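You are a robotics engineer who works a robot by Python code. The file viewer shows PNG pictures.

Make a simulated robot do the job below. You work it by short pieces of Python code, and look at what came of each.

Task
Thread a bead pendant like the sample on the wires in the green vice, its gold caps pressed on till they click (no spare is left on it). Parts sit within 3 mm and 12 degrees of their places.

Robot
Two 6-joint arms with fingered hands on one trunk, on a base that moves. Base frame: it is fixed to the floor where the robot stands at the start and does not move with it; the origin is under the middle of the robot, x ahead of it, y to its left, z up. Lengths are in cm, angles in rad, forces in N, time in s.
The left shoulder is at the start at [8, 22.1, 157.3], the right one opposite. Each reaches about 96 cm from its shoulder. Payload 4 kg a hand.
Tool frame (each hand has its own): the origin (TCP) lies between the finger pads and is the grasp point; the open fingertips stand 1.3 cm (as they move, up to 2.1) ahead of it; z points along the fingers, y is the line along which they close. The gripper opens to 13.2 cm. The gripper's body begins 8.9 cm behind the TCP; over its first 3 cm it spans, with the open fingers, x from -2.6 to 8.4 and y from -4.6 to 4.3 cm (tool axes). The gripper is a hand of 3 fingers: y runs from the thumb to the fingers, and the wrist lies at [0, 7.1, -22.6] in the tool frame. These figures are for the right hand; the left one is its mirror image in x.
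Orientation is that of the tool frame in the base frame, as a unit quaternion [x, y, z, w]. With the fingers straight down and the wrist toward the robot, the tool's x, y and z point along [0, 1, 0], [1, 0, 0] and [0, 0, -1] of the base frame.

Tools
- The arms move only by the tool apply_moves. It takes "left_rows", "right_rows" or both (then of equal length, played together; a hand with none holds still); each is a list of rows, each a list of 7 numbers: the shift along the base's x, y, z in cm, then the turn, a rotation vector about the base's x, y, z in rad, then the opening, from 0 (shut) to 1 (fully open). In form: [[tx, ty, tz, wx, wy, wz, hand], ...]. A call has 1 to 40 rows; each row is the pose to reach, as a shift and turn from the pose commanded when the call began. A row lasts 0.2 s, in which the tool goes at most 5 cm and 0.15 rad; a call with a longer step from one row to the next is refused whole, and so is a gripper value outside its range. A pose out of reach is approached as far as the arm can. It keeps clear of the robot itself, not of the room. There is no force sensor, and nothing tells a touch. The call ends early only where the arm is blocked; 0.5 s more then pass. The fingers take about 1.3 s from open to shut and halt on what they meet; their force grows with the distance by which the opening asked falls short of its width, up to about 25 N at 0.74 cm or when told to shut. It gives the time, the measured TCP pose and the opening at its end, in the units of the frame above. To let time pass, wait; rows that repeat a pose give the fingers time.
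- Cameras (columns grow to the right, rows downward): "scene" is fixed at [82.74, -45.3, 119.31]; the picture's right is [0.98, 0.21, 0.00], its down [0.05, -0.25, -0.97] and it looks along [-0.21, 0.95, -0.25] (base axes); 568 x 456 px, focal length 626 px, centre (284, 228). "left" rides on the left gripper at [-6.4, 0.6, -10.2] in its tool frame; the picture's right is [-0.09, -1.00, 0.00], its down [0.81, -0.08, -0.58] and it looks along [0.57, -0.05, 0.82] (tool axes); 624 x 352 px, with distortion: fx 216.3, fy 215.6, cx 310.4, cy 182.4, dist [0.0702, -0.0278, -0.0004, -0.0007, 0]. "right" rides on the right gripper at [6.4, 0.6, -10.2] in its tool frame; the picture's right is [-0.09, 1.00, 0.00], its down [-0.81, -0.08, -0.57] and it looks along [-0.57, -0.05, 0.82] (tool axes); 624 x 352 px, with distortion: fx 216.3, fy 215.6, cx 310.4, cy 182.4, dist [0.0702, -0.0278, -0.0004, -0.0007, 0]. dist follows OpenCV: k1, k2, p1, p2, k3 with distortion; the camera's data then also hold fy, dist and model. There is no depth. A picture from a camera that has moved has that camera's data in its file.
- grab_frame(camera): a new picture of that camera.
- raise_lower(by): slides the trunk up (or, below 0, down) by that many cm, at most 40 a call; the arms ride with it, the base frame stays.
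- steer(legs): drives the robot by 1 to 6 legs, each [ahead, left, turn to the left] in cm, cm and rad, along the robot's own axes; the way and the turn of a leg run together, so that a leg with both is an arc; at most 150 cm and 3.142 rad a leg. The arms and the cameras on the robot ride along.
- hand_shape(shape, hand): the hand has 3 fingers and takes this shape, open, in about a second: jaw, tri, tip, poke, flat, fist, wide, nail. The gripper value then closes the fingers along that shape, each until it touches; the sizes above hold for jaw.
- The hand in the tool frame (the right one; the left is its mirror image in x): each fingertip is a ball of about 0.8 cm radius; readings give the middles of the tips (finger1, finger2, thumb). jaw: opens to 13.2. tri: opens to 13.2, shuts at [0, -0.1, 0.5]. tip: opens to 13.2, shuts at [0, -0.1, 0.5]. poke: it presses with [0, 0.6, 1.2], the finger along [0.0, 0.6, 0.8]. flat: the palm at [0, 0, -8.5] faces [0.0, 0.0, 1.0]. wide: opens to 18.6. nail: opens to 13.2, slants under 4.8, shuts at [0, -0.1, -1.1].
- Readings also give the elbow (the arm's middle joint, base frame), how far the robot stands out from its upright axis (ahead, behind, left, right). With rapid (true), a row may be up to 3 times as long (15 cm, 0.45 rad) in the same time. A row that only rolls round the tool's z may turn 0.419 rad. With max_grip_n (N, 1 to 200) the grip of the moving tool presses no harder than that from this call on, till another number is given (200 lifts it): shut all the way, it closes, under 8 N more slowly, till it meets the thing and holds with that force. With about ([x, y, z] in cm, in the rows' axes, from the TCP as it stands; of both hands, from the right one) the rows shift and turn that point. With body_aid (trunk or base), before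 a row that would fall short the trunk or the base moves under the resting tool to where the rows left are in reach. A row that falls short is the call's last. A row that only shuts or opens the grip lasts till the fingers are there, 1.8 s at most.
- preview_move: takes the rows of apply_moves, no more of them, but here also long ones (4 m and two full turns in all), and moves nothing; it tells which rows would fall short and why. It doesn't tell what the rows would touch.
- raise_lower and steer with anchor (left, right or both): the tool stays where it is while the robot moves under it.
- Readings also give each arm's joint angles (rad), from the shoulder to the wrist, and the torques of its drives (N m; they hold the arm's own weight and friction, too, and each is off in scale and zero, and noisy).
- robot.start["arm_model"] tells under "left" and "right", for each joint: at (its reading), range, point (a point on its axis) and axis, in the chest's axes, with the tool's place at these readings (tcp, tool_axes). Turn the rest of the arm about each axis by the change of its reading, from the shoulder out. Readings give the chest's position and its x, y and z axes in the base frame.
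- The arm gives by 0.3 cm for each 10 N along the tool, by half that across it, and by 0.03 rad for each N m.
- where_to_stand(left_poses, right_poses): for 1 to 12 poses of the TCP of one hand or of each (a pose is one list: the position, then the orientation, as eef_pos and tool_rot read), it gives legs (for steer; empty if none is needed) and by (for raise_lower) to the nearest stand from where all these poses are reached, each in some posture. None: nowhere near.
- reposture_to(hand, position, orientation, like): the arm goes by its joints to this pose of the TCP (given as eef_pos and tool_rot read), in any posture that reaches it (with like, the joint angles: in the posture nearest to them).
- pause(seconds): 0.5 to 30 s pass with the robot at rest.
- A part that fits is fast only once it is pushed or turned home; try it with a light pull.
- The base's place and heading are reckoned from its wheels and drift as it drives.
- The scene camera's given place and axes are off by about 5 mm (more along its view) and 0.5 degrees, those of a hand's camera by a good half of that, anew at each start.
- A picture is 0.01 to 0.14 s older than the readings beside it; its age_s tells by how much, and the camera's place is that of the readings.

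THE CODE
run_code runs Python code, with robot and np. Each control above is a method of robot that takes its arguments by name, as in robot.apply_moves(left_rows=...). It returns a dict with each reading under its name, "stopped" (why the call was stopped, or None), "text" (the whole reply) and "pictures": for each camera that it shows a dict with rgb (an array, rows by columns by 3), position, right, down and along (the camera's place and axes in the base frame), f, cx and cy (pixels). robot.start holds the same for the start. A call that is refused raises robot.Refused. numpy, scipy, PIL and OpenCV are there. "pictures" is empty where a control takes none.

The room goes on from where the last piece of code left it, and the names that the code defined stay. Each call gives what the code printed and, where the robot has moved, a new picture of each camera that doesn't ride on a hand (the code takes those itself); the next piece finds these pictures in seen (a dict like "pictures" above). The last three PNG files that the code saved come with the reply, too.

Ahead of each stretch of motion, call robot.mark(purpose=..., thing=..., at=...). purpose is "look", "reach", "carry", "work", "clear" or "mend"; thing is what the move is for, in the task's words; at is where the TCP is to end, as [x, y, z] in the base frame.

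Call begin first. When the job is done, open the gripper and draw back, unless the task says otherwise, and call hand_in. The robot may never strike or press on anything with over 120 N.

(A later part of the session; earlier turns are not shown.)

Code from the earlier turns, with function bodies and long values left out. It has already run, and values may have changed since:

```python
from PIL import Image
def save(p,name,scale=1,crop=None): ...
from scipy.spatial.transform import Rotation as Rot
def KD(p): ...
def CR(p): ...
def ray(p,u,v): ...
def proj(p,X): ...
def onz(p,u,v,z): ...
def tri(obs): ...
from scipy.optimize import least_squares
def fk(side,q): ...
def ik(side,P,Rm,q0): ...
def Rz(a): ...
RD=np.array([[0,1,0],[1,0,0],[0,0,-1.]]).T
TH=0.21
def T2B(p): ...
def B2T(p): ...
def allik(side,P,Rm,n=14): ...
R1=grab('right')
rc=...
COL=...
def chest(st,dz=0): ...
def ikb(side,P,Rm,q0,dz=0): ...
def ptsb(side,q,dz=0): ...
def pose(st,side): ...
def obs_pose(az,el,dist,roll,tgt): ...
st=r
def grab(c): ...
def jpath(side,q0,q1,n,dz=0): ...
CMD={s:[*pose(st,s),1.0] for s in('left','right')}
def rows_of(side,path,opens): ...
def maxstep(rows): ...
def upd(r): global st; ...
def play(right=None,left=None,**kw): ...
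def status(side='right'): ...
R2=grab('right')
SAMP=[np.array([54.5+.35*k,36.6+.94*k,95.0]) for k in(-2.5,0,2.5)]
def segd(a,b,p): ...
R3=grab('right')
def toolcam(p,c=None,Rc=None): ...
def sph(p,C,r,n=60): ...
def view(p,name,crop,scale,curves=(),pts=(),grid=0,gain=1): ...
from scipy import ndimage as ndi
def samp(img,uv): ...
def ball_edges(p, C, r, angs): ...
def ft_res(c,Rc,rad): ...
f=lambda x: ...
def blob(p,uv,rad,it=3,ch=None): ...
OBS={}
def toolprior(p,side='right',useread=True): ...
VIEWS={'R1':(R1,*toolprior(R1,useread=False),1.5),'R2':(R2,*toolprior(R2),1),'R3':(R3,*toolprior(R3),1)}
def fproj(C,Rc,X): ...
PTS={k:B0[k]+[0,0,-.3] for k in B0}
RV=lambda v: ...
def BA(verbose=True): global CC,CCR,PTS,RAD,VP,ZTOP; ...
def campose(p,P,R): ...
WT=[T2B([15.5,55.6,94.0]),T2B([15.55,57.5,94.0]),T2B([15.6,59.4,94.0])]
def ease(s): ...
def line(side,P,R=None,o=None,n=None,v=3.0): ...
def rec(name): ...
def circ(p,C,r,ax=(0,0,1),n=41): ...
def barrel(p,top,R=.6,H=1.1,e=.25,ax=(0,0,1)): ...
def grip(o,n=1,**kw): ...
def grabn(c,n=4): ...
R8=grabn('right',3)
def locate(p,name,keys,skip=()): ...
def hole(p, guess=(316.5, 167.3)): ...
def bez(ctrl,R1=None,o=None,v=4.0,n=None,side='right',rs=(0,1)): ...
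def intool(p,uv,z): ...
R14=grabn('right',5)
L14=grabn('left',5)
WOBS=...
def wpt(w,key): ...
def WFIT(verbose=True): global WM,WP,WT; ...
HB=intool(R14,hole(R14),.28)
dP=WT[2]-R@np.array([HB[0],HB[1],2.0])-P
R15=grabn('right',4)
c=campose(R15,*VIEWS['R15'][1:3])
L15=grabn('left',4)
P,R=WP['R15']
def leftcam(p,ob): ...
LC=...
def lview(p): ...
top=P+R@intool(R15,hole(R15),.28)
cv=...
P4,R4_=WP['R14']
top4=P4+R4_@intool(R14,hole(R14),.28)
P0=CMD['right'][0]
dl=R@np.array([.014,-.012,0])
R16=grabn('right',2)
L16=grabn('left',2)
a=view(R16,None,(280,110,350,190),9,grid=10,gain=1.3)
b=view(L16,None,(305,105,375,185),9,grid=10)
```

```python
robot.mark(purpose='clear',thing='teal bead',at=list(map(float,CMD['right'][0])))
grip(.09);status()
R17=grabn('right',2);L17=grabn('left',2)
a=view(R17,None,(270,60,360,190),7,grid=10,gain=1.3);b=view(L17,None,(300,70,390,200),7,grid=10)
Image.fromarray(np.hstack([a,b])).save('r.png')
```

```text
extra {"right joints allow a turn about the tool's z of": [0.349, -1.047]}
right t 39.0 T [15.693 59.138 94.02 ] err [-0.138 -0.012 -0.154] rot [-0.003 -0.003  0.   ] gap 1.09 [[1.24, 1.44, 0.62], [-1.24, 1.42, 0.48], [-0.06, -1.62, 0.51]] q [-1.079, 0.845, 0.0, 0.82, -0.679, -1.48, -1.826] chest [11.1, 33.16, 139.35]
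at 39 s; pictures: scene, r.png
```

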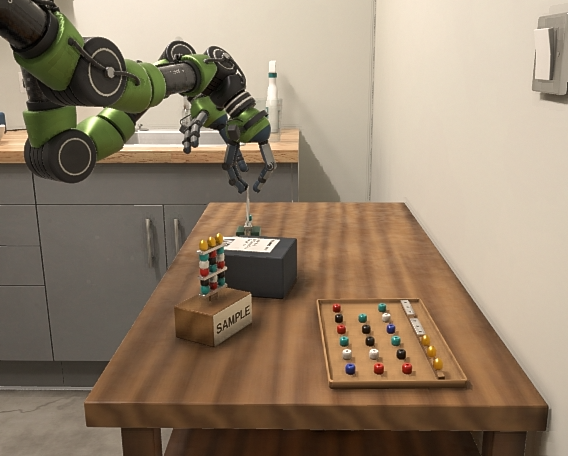

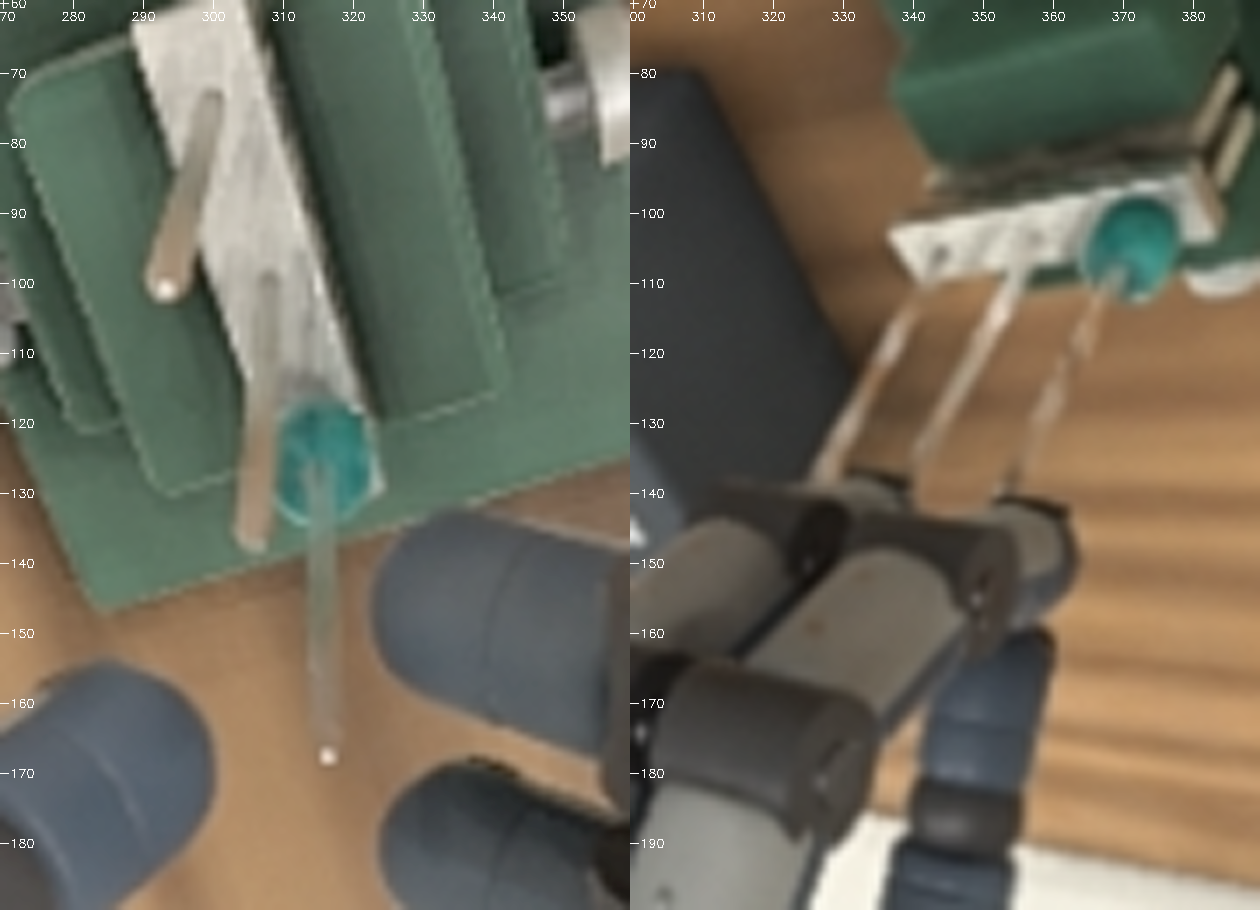

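```python
c1=campose(R1,*VP['R1']);c2=campose(R2,*VP['R2']);c3=campose(R3,*VP['R3']);c8=campose(R8,*VP['R8'])
f1=lambda u,v:((u+.5)/8-.5+315,(v+.5)/8-.5+95);f2=lambda u,v:((u+.5)/8-.5+220,(v+.5)/8-.5)
for a,b in (((108,198),(1043,606)),((1096,95),(401,897))):
    X,e=tri([(c1,*f1(*a)),(c2,*f2(*b))]);print('rim corner',B2T(X),e)
print([B2T(onz(c1,*f1(*a),81.3)) for a in((162,1172),(812,1140))])
CAP0=[]
for (u,v),(us,vs) in zip([(767,877),(745,982),(724,1085)],[(926,402),(972,490),(1024,590)]):
    print('cap',B2T(onz(c1,*f1(u,v),82.2)));CAP0.append(onz(c1,*f1(u,v),82.2))
# beads not yet seen close up: take them from the overview picture
for k in COL:
    if not any(k in OBS[v] for v in OBS) and k!=(1,5):
        PTS[k]=onz(c1,rc[k][0]/2-.25,rc[k][1]/2-.25,ZTOP-.55)+[0,0,.55]
for k in COL: print(k,COL[k],B2T(PTS[k]),[v for v in OBS if k in OBS[v]])
```

```text
rim corner [28.052 28.692 80.919] [0.079, 0.079]
rim corner [44.587 28.888 81.416] [0.069, 0.069]
[array([28.236,  2.271, 81.3  ]), array([44.866,  2.306, 81.3  ])]
cap [41.865 12.331 82.2  ]
cap [41.889  9.08  82.2  ]
cap [41.92  5.58 82.2 ]
(0, 0) blue [31.022  5.591 81.669] ['R1']
(1, 0) red [34.627  5.594 81.669] ['R1']
(2, 0) red [38.31   6.288 81.669] ['R1']
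(0, 1) white [30.975  9.527 81.669] ['R1']
(1, 1) white [34.594  9.59  81.669] ['R1']
(2, 1) black [38.275  9.507 81.669] []
(0, 2) teal [30.98  13.471 81.669] ['R1']
(1, 2) black [34.69  13.544 81.669] []
(2, 2) teal [38.175 13.597 81.669] ['R1']
(0, 3) red [31.015 17.484 81.669] ['R1']
(1, 3) black [34.523 17.58  81.669] ['R3']
(2, 3) blue [38.158 17.543 81.672] ['R1', 'R3', 'R2', 'R4', 'R5', 'R8']
(0, 4) black [31.005 21.441 81.669] ['R3']
(1, 4) teal [34.549 21.495 81.666] ['R1', 'R3', 'R2', 'R4', 'R5', 'R8']
(2, 4) white [38.146 21.536 81.67 ] ['R1', 'R3', 'R2', 'R4', 'R5', 'R8']
(0, 5) red [30.949 25.476 81.67 ] ['R1', 'R3', 'R2', 'R4', 'R8']
(1, 5) teal [34.604 25.461 81.669] []
(2, 5) teal [38.136 25.523 81.668] ['R1', 'R3', 'R2', 'R8']
at 39 s; pictures: none, as the robot has not moved
```

```python
OBS['R1'].pop((2,0));PTS[(2,0)]=onz(c1,*f1(563,1073),ZTOP);print(B2T(PTS[(2,0)]))
ON=set(COL)-{(1,5)}
def fingpts(d=1.45):
    t=np.linspace(0,1,9)[:,None];P=[];r=[]
    for x in(1.2,-1.2):
        P.append(np.array([x,d,.5])+t*[0,1.85,-1.7]);r+=[.84]*9
    P.append(np.array([0,-d-.07,.42])+t*[0,-1.9,-1.9]);r+=[.97]*9
    return np.vstack(P),np.array(r)
def sd_bead(X,top,R=.61,H=1.1,e=.22):
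    q=np.c_[np.linalg.norm(X[:,:2]-top[:2],axis=1)-(R-e),np.abs(X[:,2]-(top[2]-H/2))-(H/2-e)]
    return np.linalg.norm(np.maximum(q,0),axis=1)+np.minimum(q.max(1),0)-e
def sd_box(X,lo,hi):
    c=(np.array(lo)+hi)/2;q=np.abs(X-c)-(np.array(hi)-lo)/2
    return np.linalg.norm(np.maximum(q,0),axis=1)+np.minimum(q.max(1),0)
def clear(k,yaw,on,g=(0,.28,.22),d=1.45):
    F,r=fingpts(d);Rt=Rz(yaw)@RD;X=B2T(PTS[k])+(F-g)@Rt.T
    c={j:(sd_bead(X,B2T(PTS[j]))-r).min() for j in on if j!=k}
    c['rimL']=(sd_box(X,(27.9,2,80),(28.4,29,81.3))-r).min();c['rimF']=(sd_box(X,(28,28.6,80),(45,29,81.3))-r).min();c['rimN']=(sd_box(X,(28,2.1,80),(45,2.5,81.3))-r).min()
    c['bar']=(sd_box(X,(41.35,14.4,80),(42.5,27.6,81.72))-r).min()
    for i,p in enumerate(CAP0): c['cap%d'%i]=(sd_bead(X,B2T(p)*[1,1,0]+[0,0,83.2],H=1.8,e=.5)-r).min()
    j=min(c,key=c.get);return c[j],j
yaws=np.arange(2.2,3.05,.1)
print('yaw   ',yaws.round(1))
for k in sorted(ON):
    if COL[k]!='blue': print(k,COL[k],np.array([clear(k,y,ON)[0] for y in yaws]).round(2))
```

```text
[38.24   5.696 81.669]
yaw    [2.2 2.3 2.4 2.5 2.6 2.7 2.8 2.9 3. ]
(0, 1) white [-0.02 -0.06 -0.08 -0.09 -0.08 -0.06 -0.02  0.02 -0.09]
(0, 2) teal [-0.01 -0.05 -0.08 -0.08 -0.08 -0.06 -0.02  0.03 -0.03]
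(0, 3) red [ 0.02 -0.03 -0.05 -0.06 -0.05 -0.03  0.01 -0.04 -0.16]
(0, 4) black [ 0.01 -0.03 -0.06 -0.07 -0.06 -0.04  0.   -0.03 -0.14]
(0, 5) red [-0.04 -0.07 -0.1  -0.11 -0.1  -0.08 -0.04  0.01  0.06]
(1, 0) red [ 0.38  0.27  0.16  0.1   0.07  0.08  0.15  0.03 -0.09]
(1, 1) white [ 0.38  0.3   0.19  0.12  0.08  0.08  0.14  0.01 -0.08]
(1, 2) black [ 0.41  0.38  0.27  0.19  0.15  0.15  0.08 -0.07 -0.19]
(1, 3) black [ 0.33  0.21  0.11  0.04  0.    0.01  0.06 -0.01 -0.11]
(1, 4) teal [ 0.34  0.23  0.12  0.06  0.02  0.03  0.09 -0.01 -0.12]
(2, 0) red [ 0.26  0.31  0.2   0.12  0.08 -0.09 -0.4  -0.7  -0.95]
(2, 1) black [ 0.29  0.22  0.21  0.15 -0.07 -0.38 -0.69 -0.95 -1.1 ]
(2, 2) teal [ 0.29  0.18  0.03 -0.28 -0.58 -0.82 -0.93 -0.86 -0.64]
(2, 4) white [ 0.39  0.27  0.17  0.11  0.07  0.03 -0.04 -0.09 -0.12]
(2, 5) teal [ 0.29  0.31  0.34  0.26  0.14  0.04 -0.03 -0.09 -0.12]
at 39 s; pictures: none, as the robot has not moved
```

```python
yaws=np.arange(1.6,2.45,.1)
print('yaw   ',yaws.round(1))
def armcheck(P,yaw):
    q,e,m=ikb('right',P,Rz(TH+yaw)@RD,[-.3,.5,0,1.2,-.5,-1.3,-2.1]);p=ptsb('right',q)
    return (m if e<1e-3 else -1),min(segd(p[4],p[5],s) for s in SAMP)
for k in sorted(ON):
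    if COL[k]!='blue':
        print(k,COL[k],np.array([clear(k,y,ON)[0] for y in yaws]).round(2))
        print('      arm',[np.round(armcheck(PTS[k]+[0,0,.2],y),2).tolist() for y in(1.8,2.0,2.2)],round(armcheck(PTS[k]+[0,0,10],2.0)[0],2))
```

```text
yaw    [1.6 1.7 1.8 1.9 2.  2.1 2.2 2.3 2.4]
(0, 1) white [ 0.07  0.1   0.2   0.19  0.11  0.04 -0.02 -0.06 -0.08]
      arm [[0.4, 10.57], [0.51, 10.36], [0.62, 10.37]] 0.3
(0, 2) teal [ 0.07  0.12  0.22  0.2   0.11  0.04 -0.01 -0.05 -0.08]
      arm [[0.37, 9.67], [0.47, 9.3], [0.59, 9.13]] 0.26
(0, 3) red [ 0.12  0.17  0.28  0.23  0.15  0.07  0.02 -0.03 -0.05]
      arm [[0.35, 9.63], [0.45, 9.11], [0.56, 8.73]] 0.24
(0, 4) black [ 0.08  0.12  0.22  0.22  0.14  0.07  0.01 -0.03 -0.06]
      arm [[0.33, 10.24], [0.43, 9.66], [0.54, 9.18]] 0.22
(0, 5) red [ 0.13  0.17  0.26  0.17  0.09  0.02 -0.04 -0.07 -0.1 ]
      arm [[0.34, 11.3], [0.43, 10.52], [0.53, 9.91]] 0.21
(1, 0) red [0.07 0.09 0.12 0.17 0.23 0.31 0.38 0.27 0.16]
      arm [[0.49, 13.26], [0.6, 12.95], [0.71, 12.91]] 0.38
(1, 1) white [0.11 0.15 0.24 0.36 0.32 0.33 0.38 0.3  0.19]
      arm [[0.46, 12.0], [0.57, 11.5], [0.67, 11.27]] 0.35
(1, 2) black [0.08 0.14 0.26 0.42 0.4  0.38 0.41 0.38 0.27]
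      arm [[0.44, 11.48], [0.54, 10.74], [0.65, 10.28]] 0.32
(1, 3) black [0.13 0.16 0.23 0.35 0.3  0.3  0.33 0.21 0.11]
      arm [[0.43, 11.67], [0.52, 10.68], [0.63, 9.97]] 0.3
(1, 4) teal [0.05 0.1  0.21 0.35 0.53 0.47 0.34 0.23 0.12]
      arm [[0.44, 12.54], [0.52, 11.4], [0.62, 10.54]] 0.29
(2, 0) red [0.15 0.16 0.19 0.23 0.23 0.22 0.26 0.31 0.2 ]
      arm [[0.58, 15.33], [0.67, 14.53], [0.77, 14.13]] 0.44
(2, 1) black [-0.02  0.03  0.13  0.28  0.43  0.42  0.29  0.22  0.21]
      arm [[0.56, 14.67], [0.65, 13.57], [0.75, 12.92]] 0.42
(2, 2) teal [0.17 0.2  0.29 0.37 0.32 0.32 0.29 0.18 0.03]
      arm [[0.55, 14.7], [0.63, 13.16], [0.73, 12.17]] 0.39
(2, 4) white [0.1  0.15 0.25 0.39 0.35 0.35 0.39 0.27 0.17]
      arm [[-1.0, 17.5], [0.39, 15.29], [0.6, 13.25]] 0.37
(2, 5) teal [0.1  0.14 0.24 0.33 0.3  0.29 0.29 0.31 0.34]
      arm [[-1.0, 17.55], [-1.0, 17.24], [0.33, 15.63]] 0.38
at 39 s; pictures: none, as the robot has not moved
```

```python
from math import comb
BIAS=np.array([0,-.03,-.08])
def arc(P1,R1,up,down,o=None,v=4.2,h=101.,k0=5,k1=8):
    P0,R0_,o0=CMD['right'];A=P0+[0,0,up];B=np.array(P1)+[0,0,down]
    C=np.array([A,A+[0,0,k0],(A+B)/2*[1,1,0]+[0,0,h],B+[0,0,k1],B]);t=np.linspace(0,1,400)
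    cur=np.vstack([P0,sum(comb(4,i)*((1-t)**(4-i)*t**i)[:,None]*C[i] for i in range(5)),P1])
    s=np.r_[0,np.cumsum(np.linalg.norm(np.diff(cur,axis=0),axis=1)+1e-9)];w=Rot.from_matrix(R1@R0_.T).as_rotvec()
    n=int(np.ceil(s[-1]*1.5/v))
    while True:
        path=[]
        for i in range(1,n+1):
            u=ease(i/n)*s[-1];P=np.array([np.interp(u,s,cur[:,j]) for j in range(3)])
            path.append((P,RV(w*np.clip((u-up)/(s[-1]-up-down),0,1))@R0_))
        op=[o0 if o is None else o]*n;d,a=maxstep(rows_of('right',path,op))
        if d<4.9 and a<.145: return path,op
        n+=1
def pathcheck(path):
    q=np.array(st['right_joint angles']);mm=9;ds=99;box=99
    for P,R in path:
        q,e,m=ikb('right',P,R,q);mm=min(mm,m if e<1e-3 else -1);p=ptsb('right',q);ds=min(ds,min(segd(p[4],p[5],s) for s in SAMP))
        F,r=fingpts();X=np.array([B2T(P+R@f) for f in np.vstack([F,[[7,0,-9]]])]);box=min(box,(sd_box(X,(8,31,80),(26,44,89))-1).min())
    return 'joint margin %.2f, forearm-sample %.1f, box %.1f'%(mm,ds,box)
def bestyaw(k):
    best=None
    for y in np.arange(2.9,1.75,-.05):
        c=clear(k,y,ON)[0]
        if c>=.24 and armcheck(PTS[k]+[0,0,.2],y)[0]>.2: return y,c
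        if (best is None or c>best[1]) and armcheck(PTS[k]+[0,0,.2],y)[0]>.2: best=(y,c)
    return best
def armpose(p):
    P,R=toolprior(p);return .35*P+.65*(CMD['right'][0]+BIAS),Rot.from_matrix([R,RV([-.003,0,.001])@CMD['right'][1]]).mean().as_matrix()
def outline(top,ax=(0,0,1)): return top
def fitbead(p,P,R,X0):
    c=campose(p,P,R);img=ndi.gaussian_filter(p['rgb'].astype(float),(.6,.6,0))
    def score(X):
        h=barrel(c,X,R=.61,e=.25);d=np.r_[0,np.cumsum(np.linalg.norm(np.diff(h,axis=0),axis=1))];u=np.linspace(0,d[-1],48,endpoint=False)
        return np.c_[np.interp(u,d,h[:,0]),np.interp(u,d,h[:,1])]
    E=score(X0);T=np.roll(E,-1,0)-np.roll(E,1,0);N=np.c_[T[:,1],-T[:,0]];N/=np.linalg.norm(N,axis=1)[:,None]
    if ((E-E.mean(0))*N).sum()<0: N=-N
    g=np.arange(-6,6.01,.15);S=np.stack(np.meshgrid(g,g),-1).reshape(-1,1,2)
    ch=img/(img.sum(2,keepdims=True)+30)*400;F=np.concatenate([ch,np.log(img.sum(2,keepdims=True)+30)*25],2)
    sm=lambda uv:np.stack([samp(F[...,i],uv) for i in range(4)],-1)
    sc=np.sqrt(np.linalg.norm(sm(E+S+N*1.1)-sm(E+S-N*1.1),axis=-1)).mean(1);d=S[np.argmax(sc),0]
    uv=proj(c,X0-[0,0,.55])+d
    return onz(c,*uv,X0[2]-.55)+[0,0,.55],c
def to_bead(k):
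    global HOV
    y,c=bestyaw(k);Rt=Rz(TH+y)@RD;P1=PTS[k]-Rt@np.array([0,.28,2.5])-BIAS
    robot.mark(purpose='reach',thing=COL[k]+' bead',at=list(map(float,P1-[0,0,2.35])))
    pa=arc(P1,Rt,2.0,1.5,o=.095,k0=4,k1=11);print('yaw %.2f clearance %.2f'%(y,c),pathcheck(pa[0]),len(pa[0]))
    play(right=pa);look_bead(k)
def look_bead(k):
    global HOV
    p=grabn('right',2);P,R=armpose(p);X,c=fitbead(p,P,R,PTS[k]*[1,1,0]+[0,0,ZTOP])
    uv=proj(c,X);b=blob(p,uv,4.8,4);Xh=onz(c,*b,ZTOP)
    print('outline in tool',R.T@(X-P),'hole in tool',R.T@(Xh-P),'shift from map',X-PTS[k])
    if COL[k]!='black' and np.linalg.norm(Xh-X)<.12: X=(X+2*Xh)/3
    good=[j for j in PTS if j!=k and (j in ON or j in BARH) and COL.get(j)!='black' and sum(j in OBS[v] for v in OBS)>2 and vis(c,PTS[j])]
    if len(good)>=2:
        Pv,Rv,ob,res=locate(p,'',good);print('height by picture minus by arm %.3f'%(Pv[2]-P[2]),len(ob),'points')
    HOV=(k,p,P,R,X)
    view(p,'r.png',(200,40,440,220),4,[barrel(c,X),circ(c,X,.19)],grid=20,gain=1.2)
BARH=[k for k in PTS if isinstance(k,str)]
def vis(c,X):
    u,v=proj(c,X);return 10<u<614 and 10<v and (v<128 or (v<150 and u<300) or (u<200 and v<190))
to_bead((0,5));status()
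```

```text
yaw 1.80 clearance 0.26 joint margin 0.14, forearm-sample 12.2, box 2.8 17
extra {"right joints allow a turn about the tool's z of": [4.363, -1.571]}
outline in tool [-0.017  0.267  2.488] hole in tool [0.007 0.312 2.488] shift from map [-0.021 -0.008 -0.001]
right t 42.9 T [30.925 25.258 84.21 ] err [-0.097  0.006 -0.04 ] rot [-0.     0.002  0.004] gap 1.1 [[1.24, 1.44, 0.62], [-1.24, 1.42, 0.48], [-0.06, -1.62, 0.51]] q [-0.51, 0.606, 0.0, 0.963, -0.679, -1.744, -1.358] chest [11.31, 33.11, 139.33]
at 43 s; pictures: scene, r.png
```

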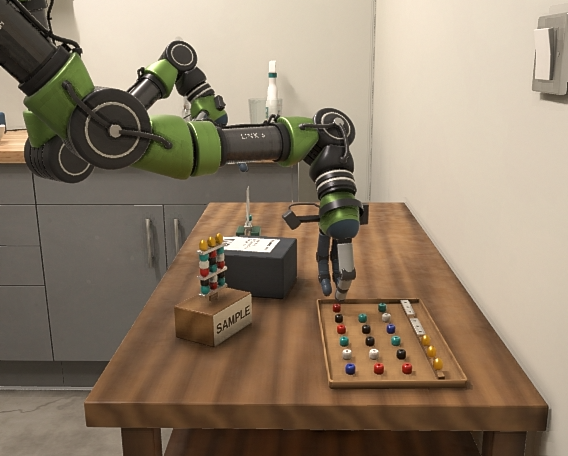

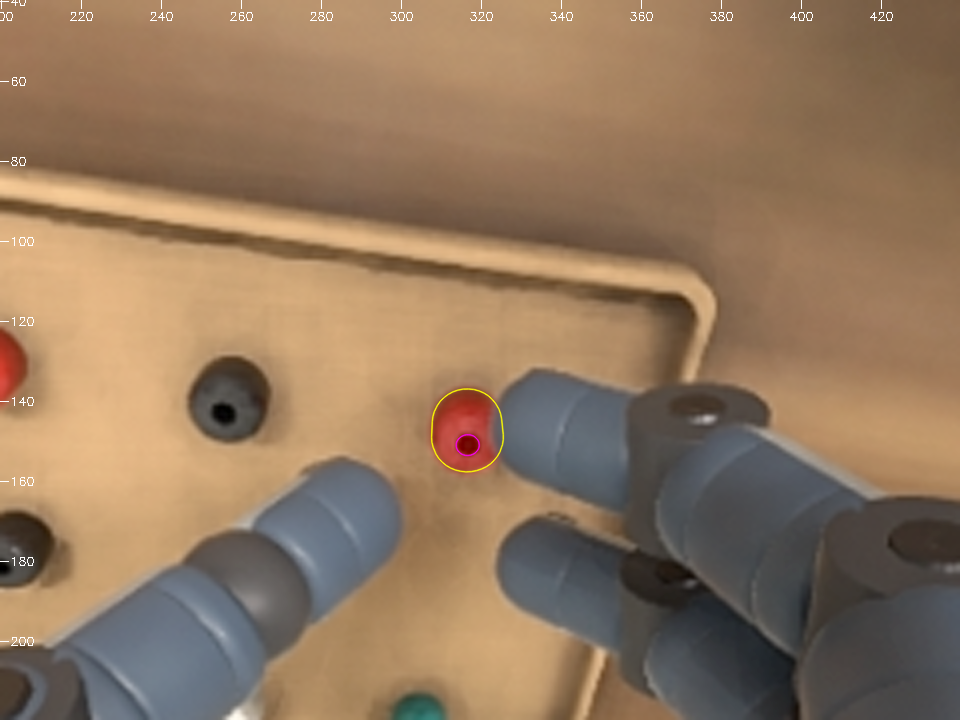

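```python
GR=np.array([.0,.27,.15])
def take(show=True):
    global HELD
    k,p,P,R,X=HOV;dP=X-R@GR-P;P0,Rc,o=CMD['right']
    path=[(P0+dP*[1,1,0]*min(1,s*2.2)+dP*[0,0,1]*s,Rc) for s in (.2,.55,.87,1)]
    play(right=(path,[o]*4));t1=st['right_joint torques'];pa=grab('right')
    grip(0,max_grip_n=2);q=grabn('right',2);h=hole(q);HELD=(k,q,h)
    print('torque before',p['st']['right_joint torques'][1:4:2],'down',t1[1:4:2],'shut',st['right_joint torques'][1:4:2],'hole open',hole(pa),'shut',h,'tips',st['right_fingertips'],'gap',st['right_finger_gap'])
    Image.fromarray(np.hstack([view(x,None,(280,130,350,200),8,pts=[hole(x)],grid=10,gain=1.5) for x in (pa,q)])).save('r.png')
def upd(r):
    global st
    st=r
    if r['stopped']: print('STOPPED',r['stopped'])
    extra=[k for k in r if k not in robot.start and 'joints allow' not in k]
    if extra: print('extra',{k:r[k] for k in extra})
take()
```

```text
torque before [20.58, 6.59] down [20.65, 5.92] shut [20.16, 5.69] hole open [315.9 167.5] shut [317.1 167.8] tips [[1.2, 0.9, 0.5], [-1.22, 0.99, 0.49], [0.0, -1.15, 0.56]] gap 0.14
at 45 s; pictures: scene, r.png
```

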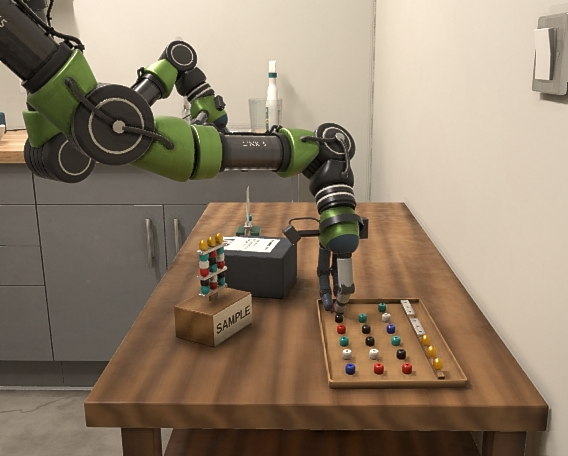

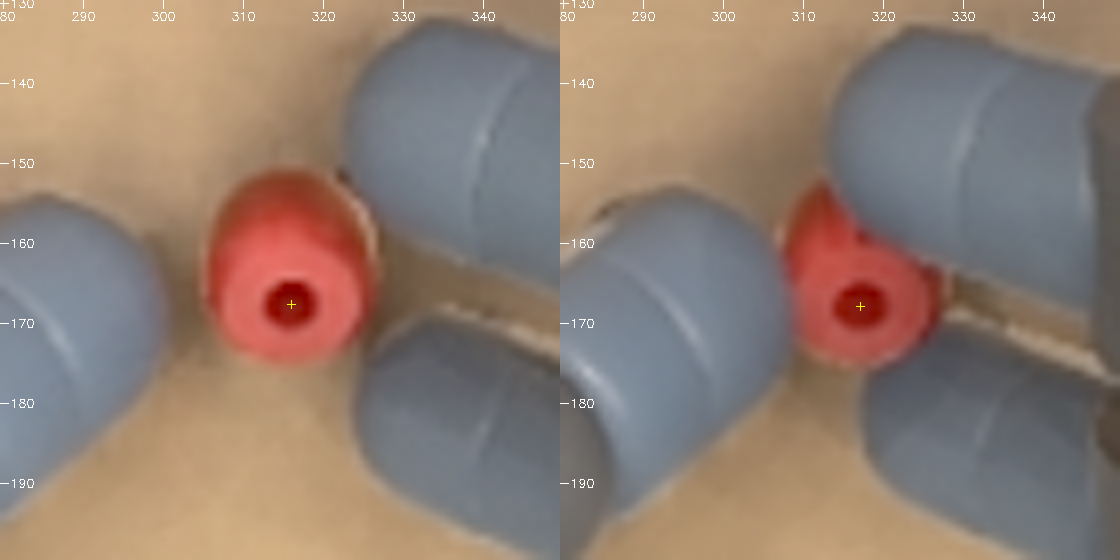

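```python
YW={0:np.pi+.2,1:np.pi-.02,2:2.9}
WBIAS=np.array([0,0,-.12])
def to_wire(i):
    global WH
    k,q,h=HELD;hb=intool(q,h,.27);Rt=Rz(TH+YW[i])@RD
    P1=WT[i]-Rt@np.array([hb[0],hb[1],6.2])-WBIAS+WCOR.get(i,0)
    robot.mark(purpose='carry',thing=COL[k]+' bead',at=list(map(float,P1-[0,0,5.9])))
    pa=arc(P1,Rt,2.0,0,v=3.8,h=102,k0=12,k1=1.5);print(pathcheck(pa[0]),len(pa[0]))
    play(right=pa);ON.discard(k)
    WH=(i,grabn('right',4),grabn('left',3));print('hole',hole(WH[1]),'was',h,st['right_fingertips'])
WCOR={}
to_wire(1);status()
i,p,l=WH;P,R=toolprior(p);c=campose(p,P,R)
view(p,'r.png',(285,55,345,185),9,pts=[proj(c,wpt(WM,(a,j))) for a in 'tr' for j in range(3)],grid=5)
view(l,'l.png',(285,135,365,225),12,grid=5)
```

```text
joint margin 0.19, forearm-sample 11.3, box 2.2 18
hole [317.4 168.4] was [317.1 167.8] [[1.2, 0.9, 0.5], [-1.22, 0.99, 0.49], [-0.04, -1.07, 0.4]]
right t 49.0 T [ 15.678  57.198 100.31 ] err [-0.106 -0.084 -0.034] rot [ 0.003  0.    -0.   ] gap 0.25 [[1.2, 0.9, 0.5], [-1.22, 0.99, 0.49], [-0.04, -1.07, 0.4]] q [-1.054, 0.749, 0.0, 1.182, -0.599, -1.548, -2.175] chest [11.15, 33.13, 139.28]
at 49 s; pictures: scene, r.png, l.png
```

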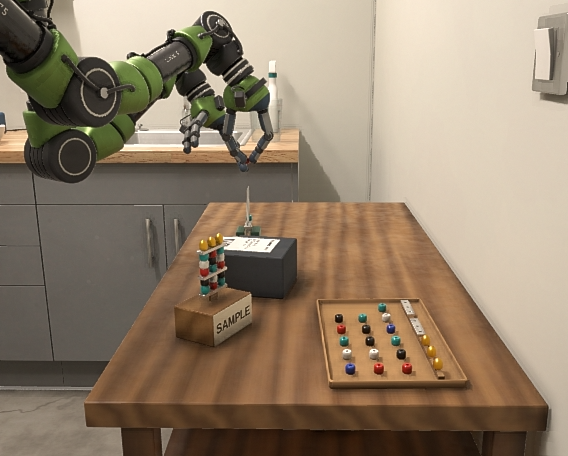

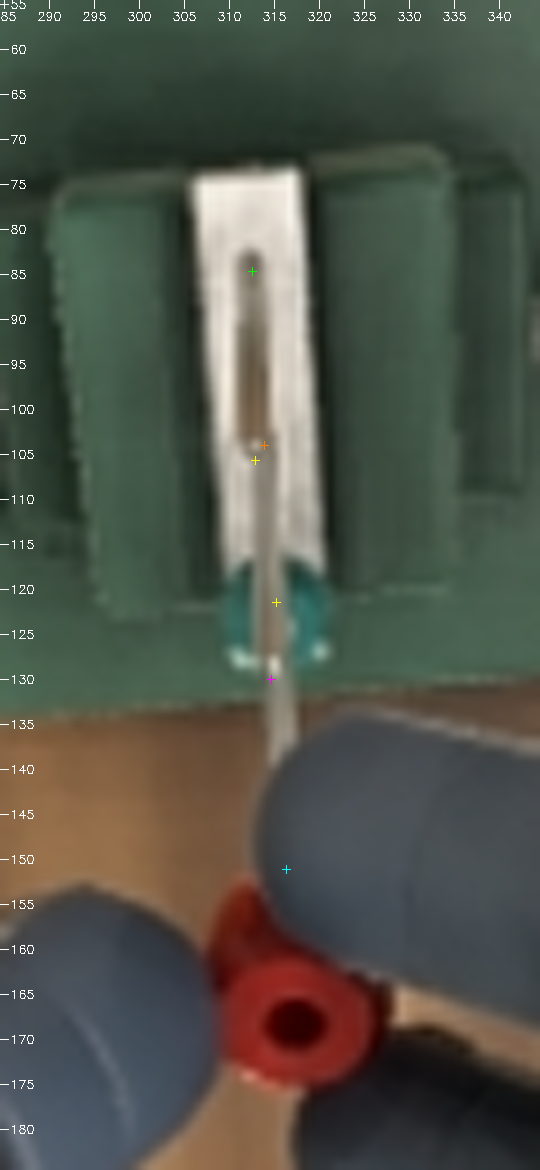

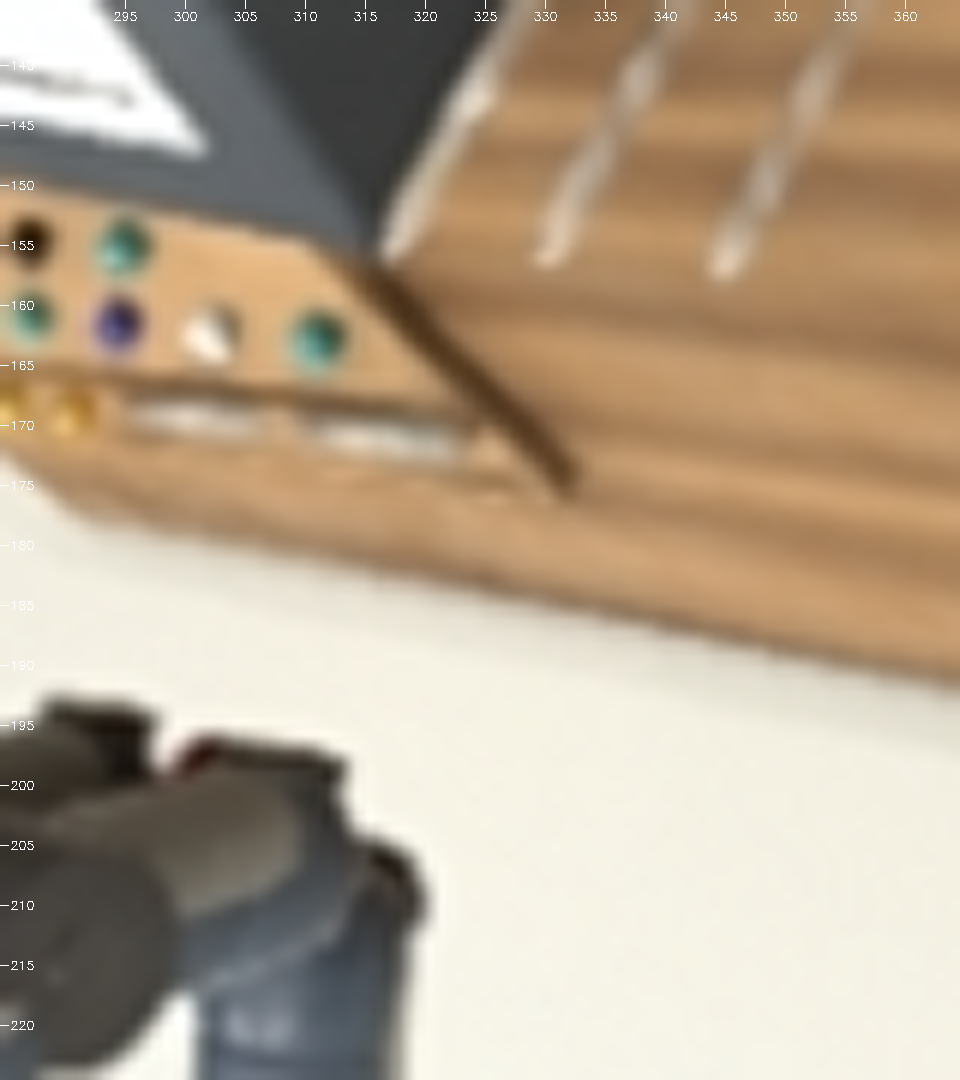

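```python
c14=campose(R14,*WP['R14']);c15=campose(R15,*WP['R15'])
a=view(R14,None,(240,0,370,135),6,grid=10);b=view(lview(L14),None,(315,0,445,135),6,grid=10)
Image.fromarray(np.hstack([a,b])).save('l.png')
view(p,'r.png',(295,65,335,145),14,grid=5)
```

```text
at 49 s; pictures: l.png, r.png
```

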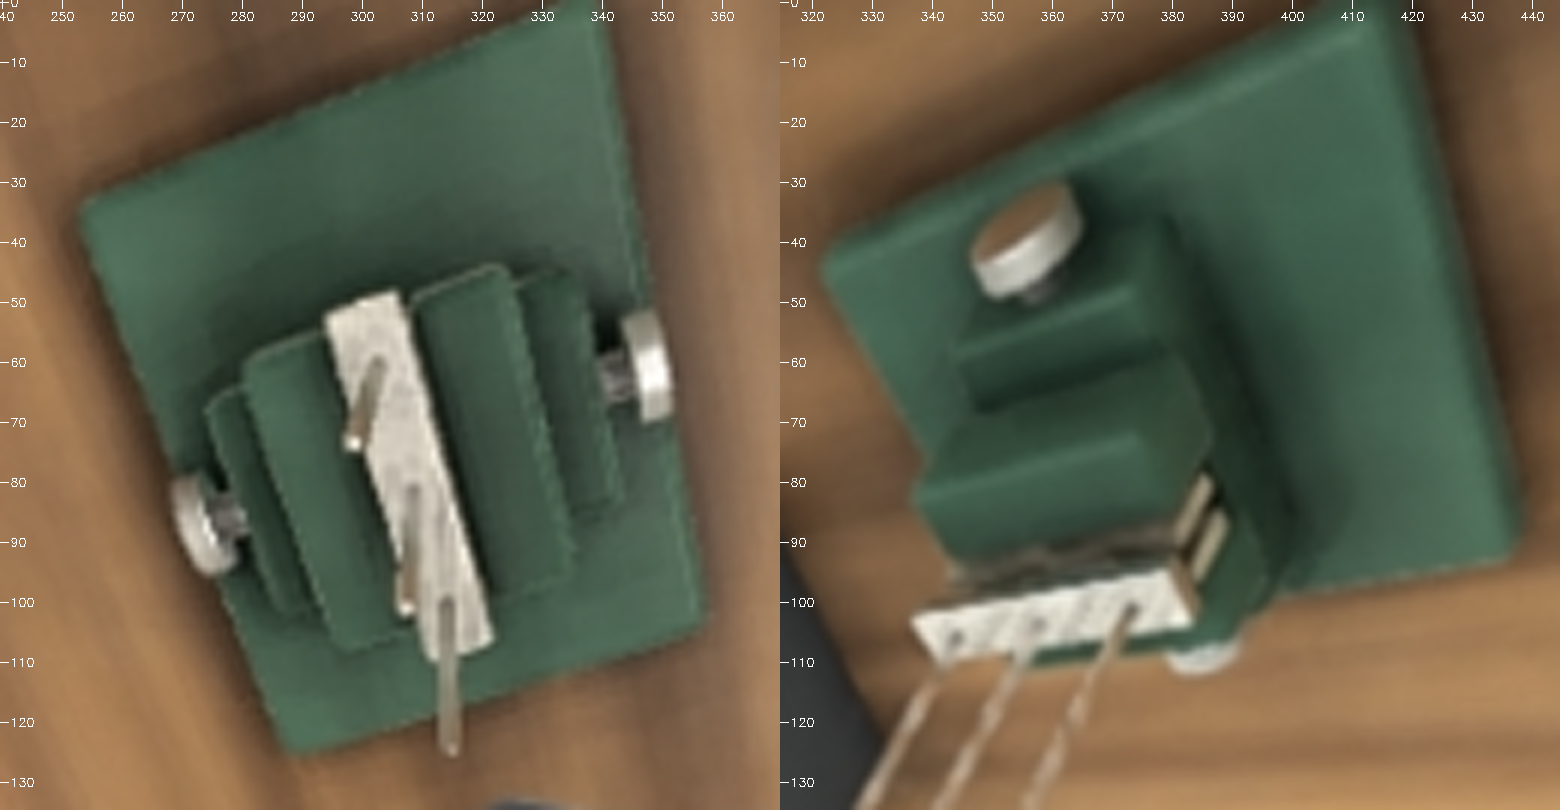

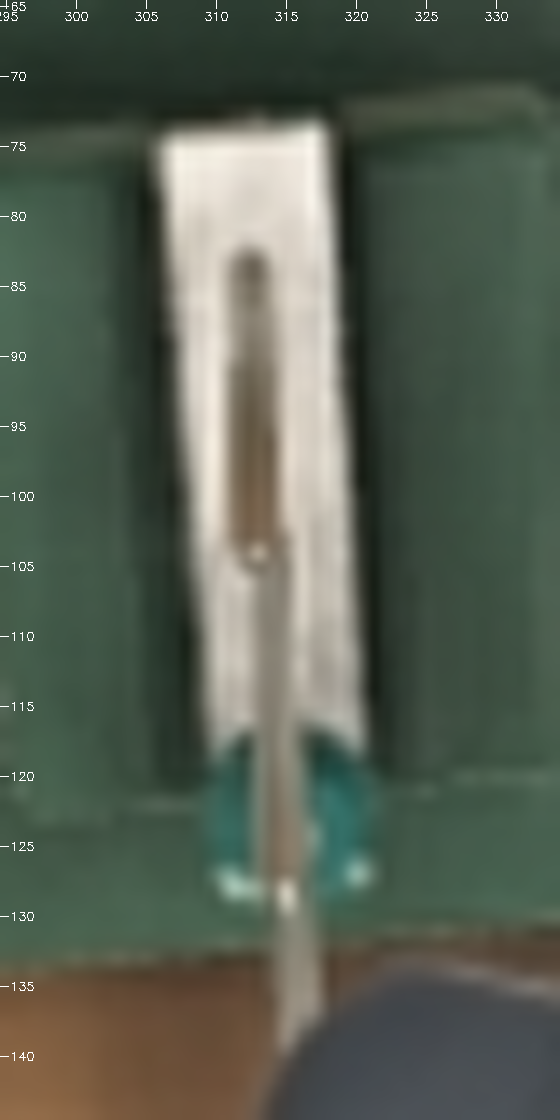

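```python
for a,b in (((287.3,125.6),(436.3,91.8)),((357.3,103.8),(413,3.5))):
    X,e=tri([(c14,*a),(LC,*b)]);print(B2T(X),e)
ZP=81.15;ZR=WM[2]-WM[5]
def chan(p,kind):
    im=ndi.gaussian_filter(p['rgb'].astype(float),(.5,.5,0))
    return (im[...,1]-im[...,0])/(im[...,1]+im[...,0]+10) if kind=='g' else im.mean(2)/255
def edge_on(ch,uv,n,rng=3.):
    # n points outward; the channel falls outward
    t=np.arange(-rng-1,rng+1.01,.1);g=samp(ch,uv[:,None]+t[None,:,None]*n[:,None]);d=-ndi.gaussian_filter1d(np.gradient(g,axis=1),4,axis=1)
    d[:,:10]=-9;d[:,-10:]=-9;i=d.argmax(1);return t[i],d.max(1)*10
EM=[]
def addedge(a,b,z,kind,n,inner):
    a=np.array(a,float);b=np.array(b,float);uv=a+(b-a)*np.linspace(.1,.9,n)[:,None];T=(b-a)/np.linalg.norm(b-a);N=np.array([T[1],-T[0]])
    if (uv[0]-inner)@N<0: N=-N
    t,s=edge_on(chan(R14,kind),uv,np.tile(N,(n,1)),2);X=np.array([onz(c14,*q,z) for q in uv+t[:,None]*N])
    keep=np.abs(t-np.median(t))<1;m=X[keep].mean(0);u=np.linalg.svd(X[keep]-m)[2][0];X=m+np.outer((X-m)@u,u)
    out=np.cross(u,[0,0,1]);
    if out@(m-onz(c14,*inner,z))<0: out=-out
    EM.append((kind,X,u,out));print(kind,B2T(m),(Rz(-TH)@u).round(3),np.std(t[keep]).round(2),keep.sum())
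A,B_,C,D=(252.7,34),(339,-3),(357.3,103.8),(287.3,125.6);inn=np.array([310,70])
addedge(A,(325,2.5),ZP,'g',12,inn);addedge(A,(267,73),ZP,'g',8,inn);addedge((277.5,100),D,ZP,'g',5,inn);addedge(D,(309,118.8),ZP,'g',5,inn);addedge((320,115.4),C,ZP,'g',7,inn);addedge((352.5,74),C,ZP,'g',6,inn);addedge((340,4),(347,47),ZP,'g',8,inn)
inn=np.array([308,80]);addedge((293.7,51.8),(305.8,47.8),ZR,'b',6,inn);addedge((305.8,47.8),(322,106.6),ZR,'b',14,inn);addedge((293.7,51.8),(298,66.5),ZR,'b',5,inn);addedge((301,77),(305,90.5),ZR,'b',5,inn)
def vicefit(p,P,R,pts=None,usebar=True,verbose=True,sp=.08):
    d=np.zeros(6);ch={k:chan(p,k) for k in 'gb'};E=[e for e in EM if usebar or e[0]=='g']
    for it,rng in enumerate((3.5,2,1.5)):
        Rt=RV(d[3:])@R;C=P+d[:3]+Rt@CC;XS=[];NS=[];QS=[]
        for kind,X,u,out in E:
            uv=fproj(C,Rt@CCR,X);T=fproj(C,Rt@CCR,X+.05*u)-uv;N=np.c_[T[:,1],-T[:,0]];N/=np.linalg.norm(N,axis=1)[:,None];N*=np.sign(((fproj(C,Rt@CCR,X+.05*out)-uv)*N).sum(1))[:,None]
            t,s=edge_on(ch[kind],uv,N,rng);ok=(s>(.03 if kind=='g' else .06))&(uv[:,1]>4)&~((uv[:,1]>129)&(uv[:,0]>308))&(uv[:,1]<149)
            XS+=list(X[ok]);NS+=list(N[ok]);QS+=list((uv+t[:,None]*N)[ok])
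        XS,NS,QS=map(np.array,(XS,NS,QS))
        def f(d):
            Rt=RV(d[3:])@R;C=P+d[:3]+Rt@CC;o=[d[:3]/sp,d[3:]/.002,((fproj(C,Rt@CCR,XS)-QS)*NS).sum(1)/.3]
            if pts: o.append(((fproj(C,Rt@CCR,[wpt(WM,k) for k in pts])-np.array(list(pts.values())))/.15).ravel())
            return np.concatenate(o)
        s=least_squares(f,d,loss='soft_l1',x_scale='jac');d=s.x
    if verbose: print('fit',d,'n',len(XS),'rms %.2f'%(np.sqrt(np.mean(s.fun[6:6+len(XS)]**2))*.3))
    return P+d[:3],RV(d[3:])@R
for nm,q,j in (('R14',R14,2),('R15',R15,2),('R17',R17,2),('now',WH[1],1)):
    P,R=vicefit(q,*toolprior(q));c=campose(q,P,R);print(nm,'tip in tool',R.T@(WT[j]-P),'tips px',[proj(c,w).round(1).tolist() for w in WT])
```

```text
[20.615 62.478 81.21 ] [0.013, 0.013]
[10.827 62.765 81.436] [0.052, 0.052]
g [15.907 51.751 81.15 ] [-1.     0.027  0.   ] 0.4 12
g [20.424 53.609 81.15 ] [ 0.047  0.999 -0.   ] 0.22 8
g [20.653 60.672 81.15 ] [0.016 1.    0.   ] 0.25 5
g [19.032 62.654 81.15 ] [-0.999  0.055  0.   ] 0.26 5
g [13.269 62.825 81.15 ] [-0.999  0.032  0.   ] 0.21 7
g [10.622 60.963 81.15 ] [0.028 1.    0.   ] 0.17 6
g [10.415 54.315 81.15 ] [ 0.037  0.999 -0.   ] 0.12 8
b [15.392 54.455 86.78 ] [-0.998  0.057  0.   ] 0.21 6
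b [14.871 57.106 86.78 ] [ 0.026  1.    -0.   ] 0.12 14
b [16.048 55.035 86.78 ] [0.056 0.998 0.   ] 0.06 5
b [16.098 57.258 86.78 ] [0.045 0.999 0.   ] 0.16 5
fit [ 0.006 -0.028 -0.022 -0.     0.    -0.   ] n 81 rms 0.17
R14 tip in tool [0.348 0.248 6.339] tips px [[298.6, 73.3], [307.2, 100.9], [314.6, 124.7]]
fit [-0.048  0.044 -0.004  0.001  0.    -0.001] n 81 rms 0.21
R15 tip in tool [0.083 0.246 2.058] tips px [[295.4, 92.6], [306.4, 125.3], [315.6, 152.8]]
fit [ 0.067  0.206  0.046 -0.001  0.    -0.001] n 76 rms 0.27
R17 tip in tool [0.195 0.245 0.037] tips px [[292.3, 100.6], [305.3, 137.4], [316.0, 167.6]]
fit [-0.011  0.096  0.03  -0.    -0.    -0.003] n 72 rms 0.19
now tip in tool [0.035 0.228 6.305] tips px [[312.8, 104.3], [314.7, 128.7], [316.4, 150.0]]
at 49 s; pictures: none, as the robot has not moved
```

```python
EM=[(k,X if k=='b' else np.array([onz(c14,*proj(c14,x),81.3) for x in X]),u,o) for k,X,u,o in EM]
ZH=.24
def look_wire(usebar=True):
    global WH
    i=WH[0];p=grabn('right',3);l=grabn('left',2);P,R=vicefit(p,*toolprior(p),usebar=usebar);h=hole(p);hb=intool(p,h,ZH)
    t=R.T@(WT[i]-P);WH=(i,p,l,P,R,hb,t);print('hole',h,hb,'tip in tool',t,'miss',(t-hb)[:2],'P-cmd',P-CMD['right'][0],st['right_fingertips'])
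    c=campose(p,P,R);top=P+R@hb
    a=view(p,None,(275,60,355,190),6,[proj(c,[wpt(WM,('r',j)),WT[j]]) for j in range(3)],pts=[h],gain=1.3)
    b=view(lview(l),None,(305,85,385,215),6,[barrel(LC,top)]+[proj(LC,[wpt(WM,('t',j))-[0,0,.7],WT[j]]) for j in range(3)])
    Image.fromarray(np.hstack([a,b])).save('r.png')
P,R=vicefit(WH[1],*toolprior(WH[1]));hb=intool(WH[1],hole(WH[1]),ZH);print(hb)
dP=WT[1]-R@np.array([hb[0],hb[1],1.8])-P;print(dP)
play(right=line('right',CMD['right'][0]+dP,n=5))
look_wire()
```

```text
fit [-0.005  0.092  0.028  0.     0.    -0.003] n 73 rms 0.18
[0.011 0.315 0.24 ]
[ 0.084  0.006 -4.503]
fit [-0.095 -0.013  0.014  0.003  0.    -0.   ] n 68 rms 0.25
hole [317.1 168.5] [0.006 0.297 0.24 ] tip in tool [0.079 0.325 1.808] miss [0.072 0.028] P-cmd [-0.067  0.03  -0.008] [[1.2, 0.9, 0.5], [-1.22, 0.99, 0.49], [-0.04, -1.07, 0.4]]
at 51 s; pictures: scene, r.png
```

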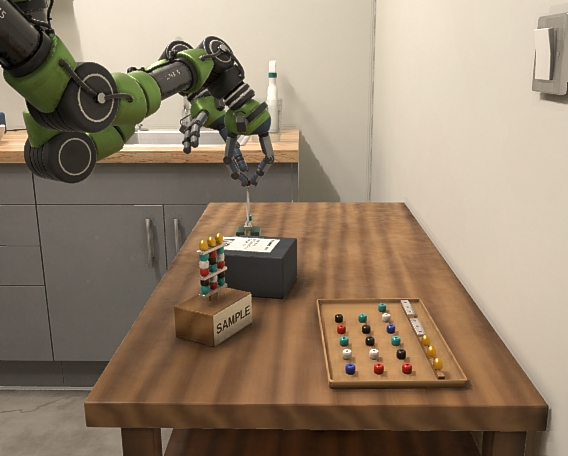

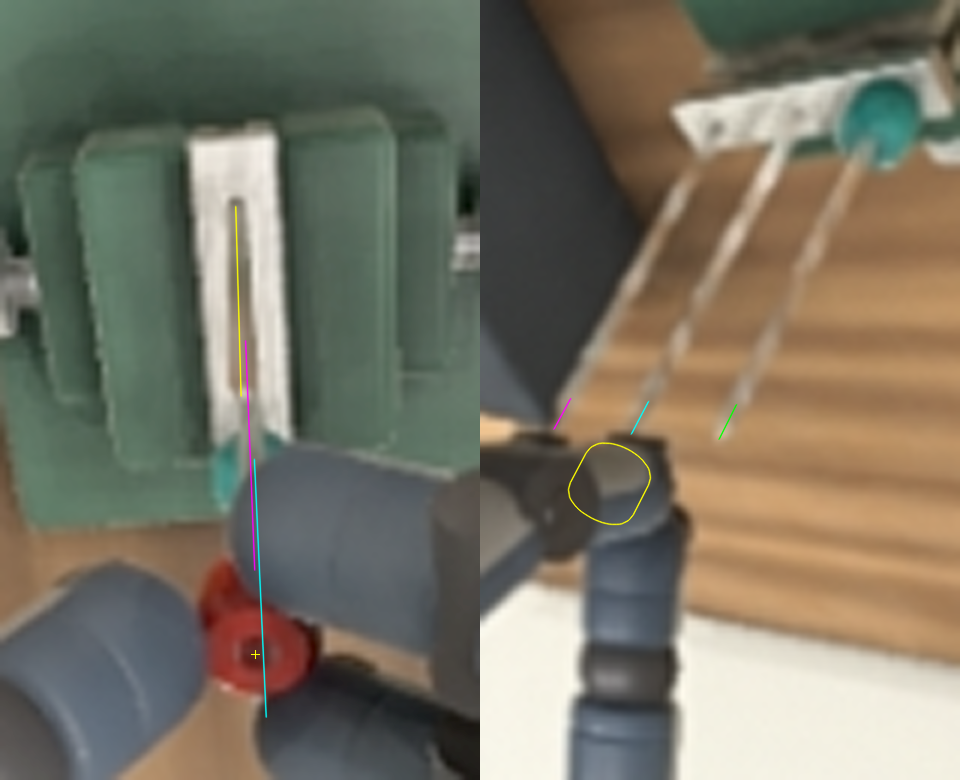

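```python
def thread(zend,extra=(0,0)):
    global TH_
    i,p,l,P,R,hb,t=WH;P0,Rc,_=CMD['right'];dl=R@np.array([t[0]-hb[0]+extra[0],t[1]-hb[1]+extra[1],0]);D=t[2]-zend
    zs=[.12,.42,.42+(D-.42)*.45,.42+(D-.42)*.85,D]
    play(right=([(P0+dl-[0,0,z],Rc) for z in zs],[0]*5))
    q=grabn('right',2);P2,R2_=vicefit(q,*toolprior(q),verbose=False,usebar=USEBAR);t2=R2_.T@(WT[i]-P2);c=campose(q,P2,R2_)
    print('after: tip in tool',t2,'hole was',hole(p),'now',hole(q),'torque',p['st']['right_joint torques'][1:4:2],st['right_joint torques'][1:4:2],st['right_fingertips'])
    TH_=(q,t2)
    Image.fromarray(np.hstack([view(x,None,(285,125,350,195),9,grid=10,gain=1.5) for x in (p,q)])).save('r.png')
USEBAR=True
thread(.35)
```

```text
after: tip in tool [0.01  0.339 0.326] hole was [317.1 168.5] now [317.2 169.4] torque [22.91, 7.07] [22.7, 7.19] [[1.2, 0.9, 0.5], [-1.22, 0.99, 0.49], [-0.04, -1.07, 0.4]]
at 52 s; pictures: scene, r.png
```

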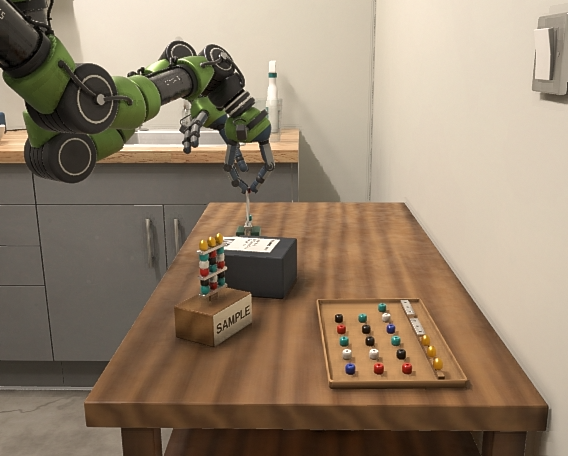

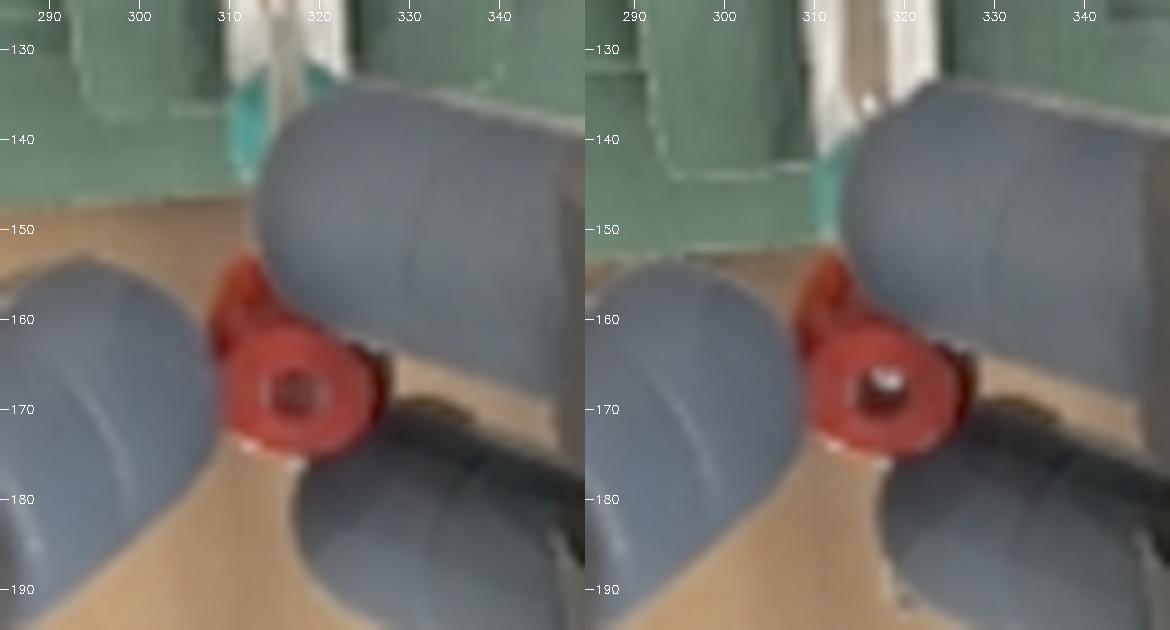

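```python
def release():
    robot.mark(purpose='clear',thing=COL.get(HELD[0],'')+' bead',at=list(map(float,CMD['right'][0])))
    grip(.095);q=grab('right');l=grab('left')
    a=view(q,None,(275,60,355,190),5,gain=1.3);b=view(l,None,(305,70,395,200),5)
    Image.fromarray(np.hstack([a,b])).save('rel.png');return q,l
release()
to_bead((2,5))
```

```text
yaw 2.50 clearance 0.26 joint margin 0.43, forearm-sample 13.3, box 7.2 18
outline in tool [0.037 0.244 2.523] hole in tool [0.077 0.313 2.523] shift from map [ 0.046 -0.065  0.001]
height by picture minus by arm 0.018 6 points
at 57 s; pictures: scene, rel.png, r.png
```

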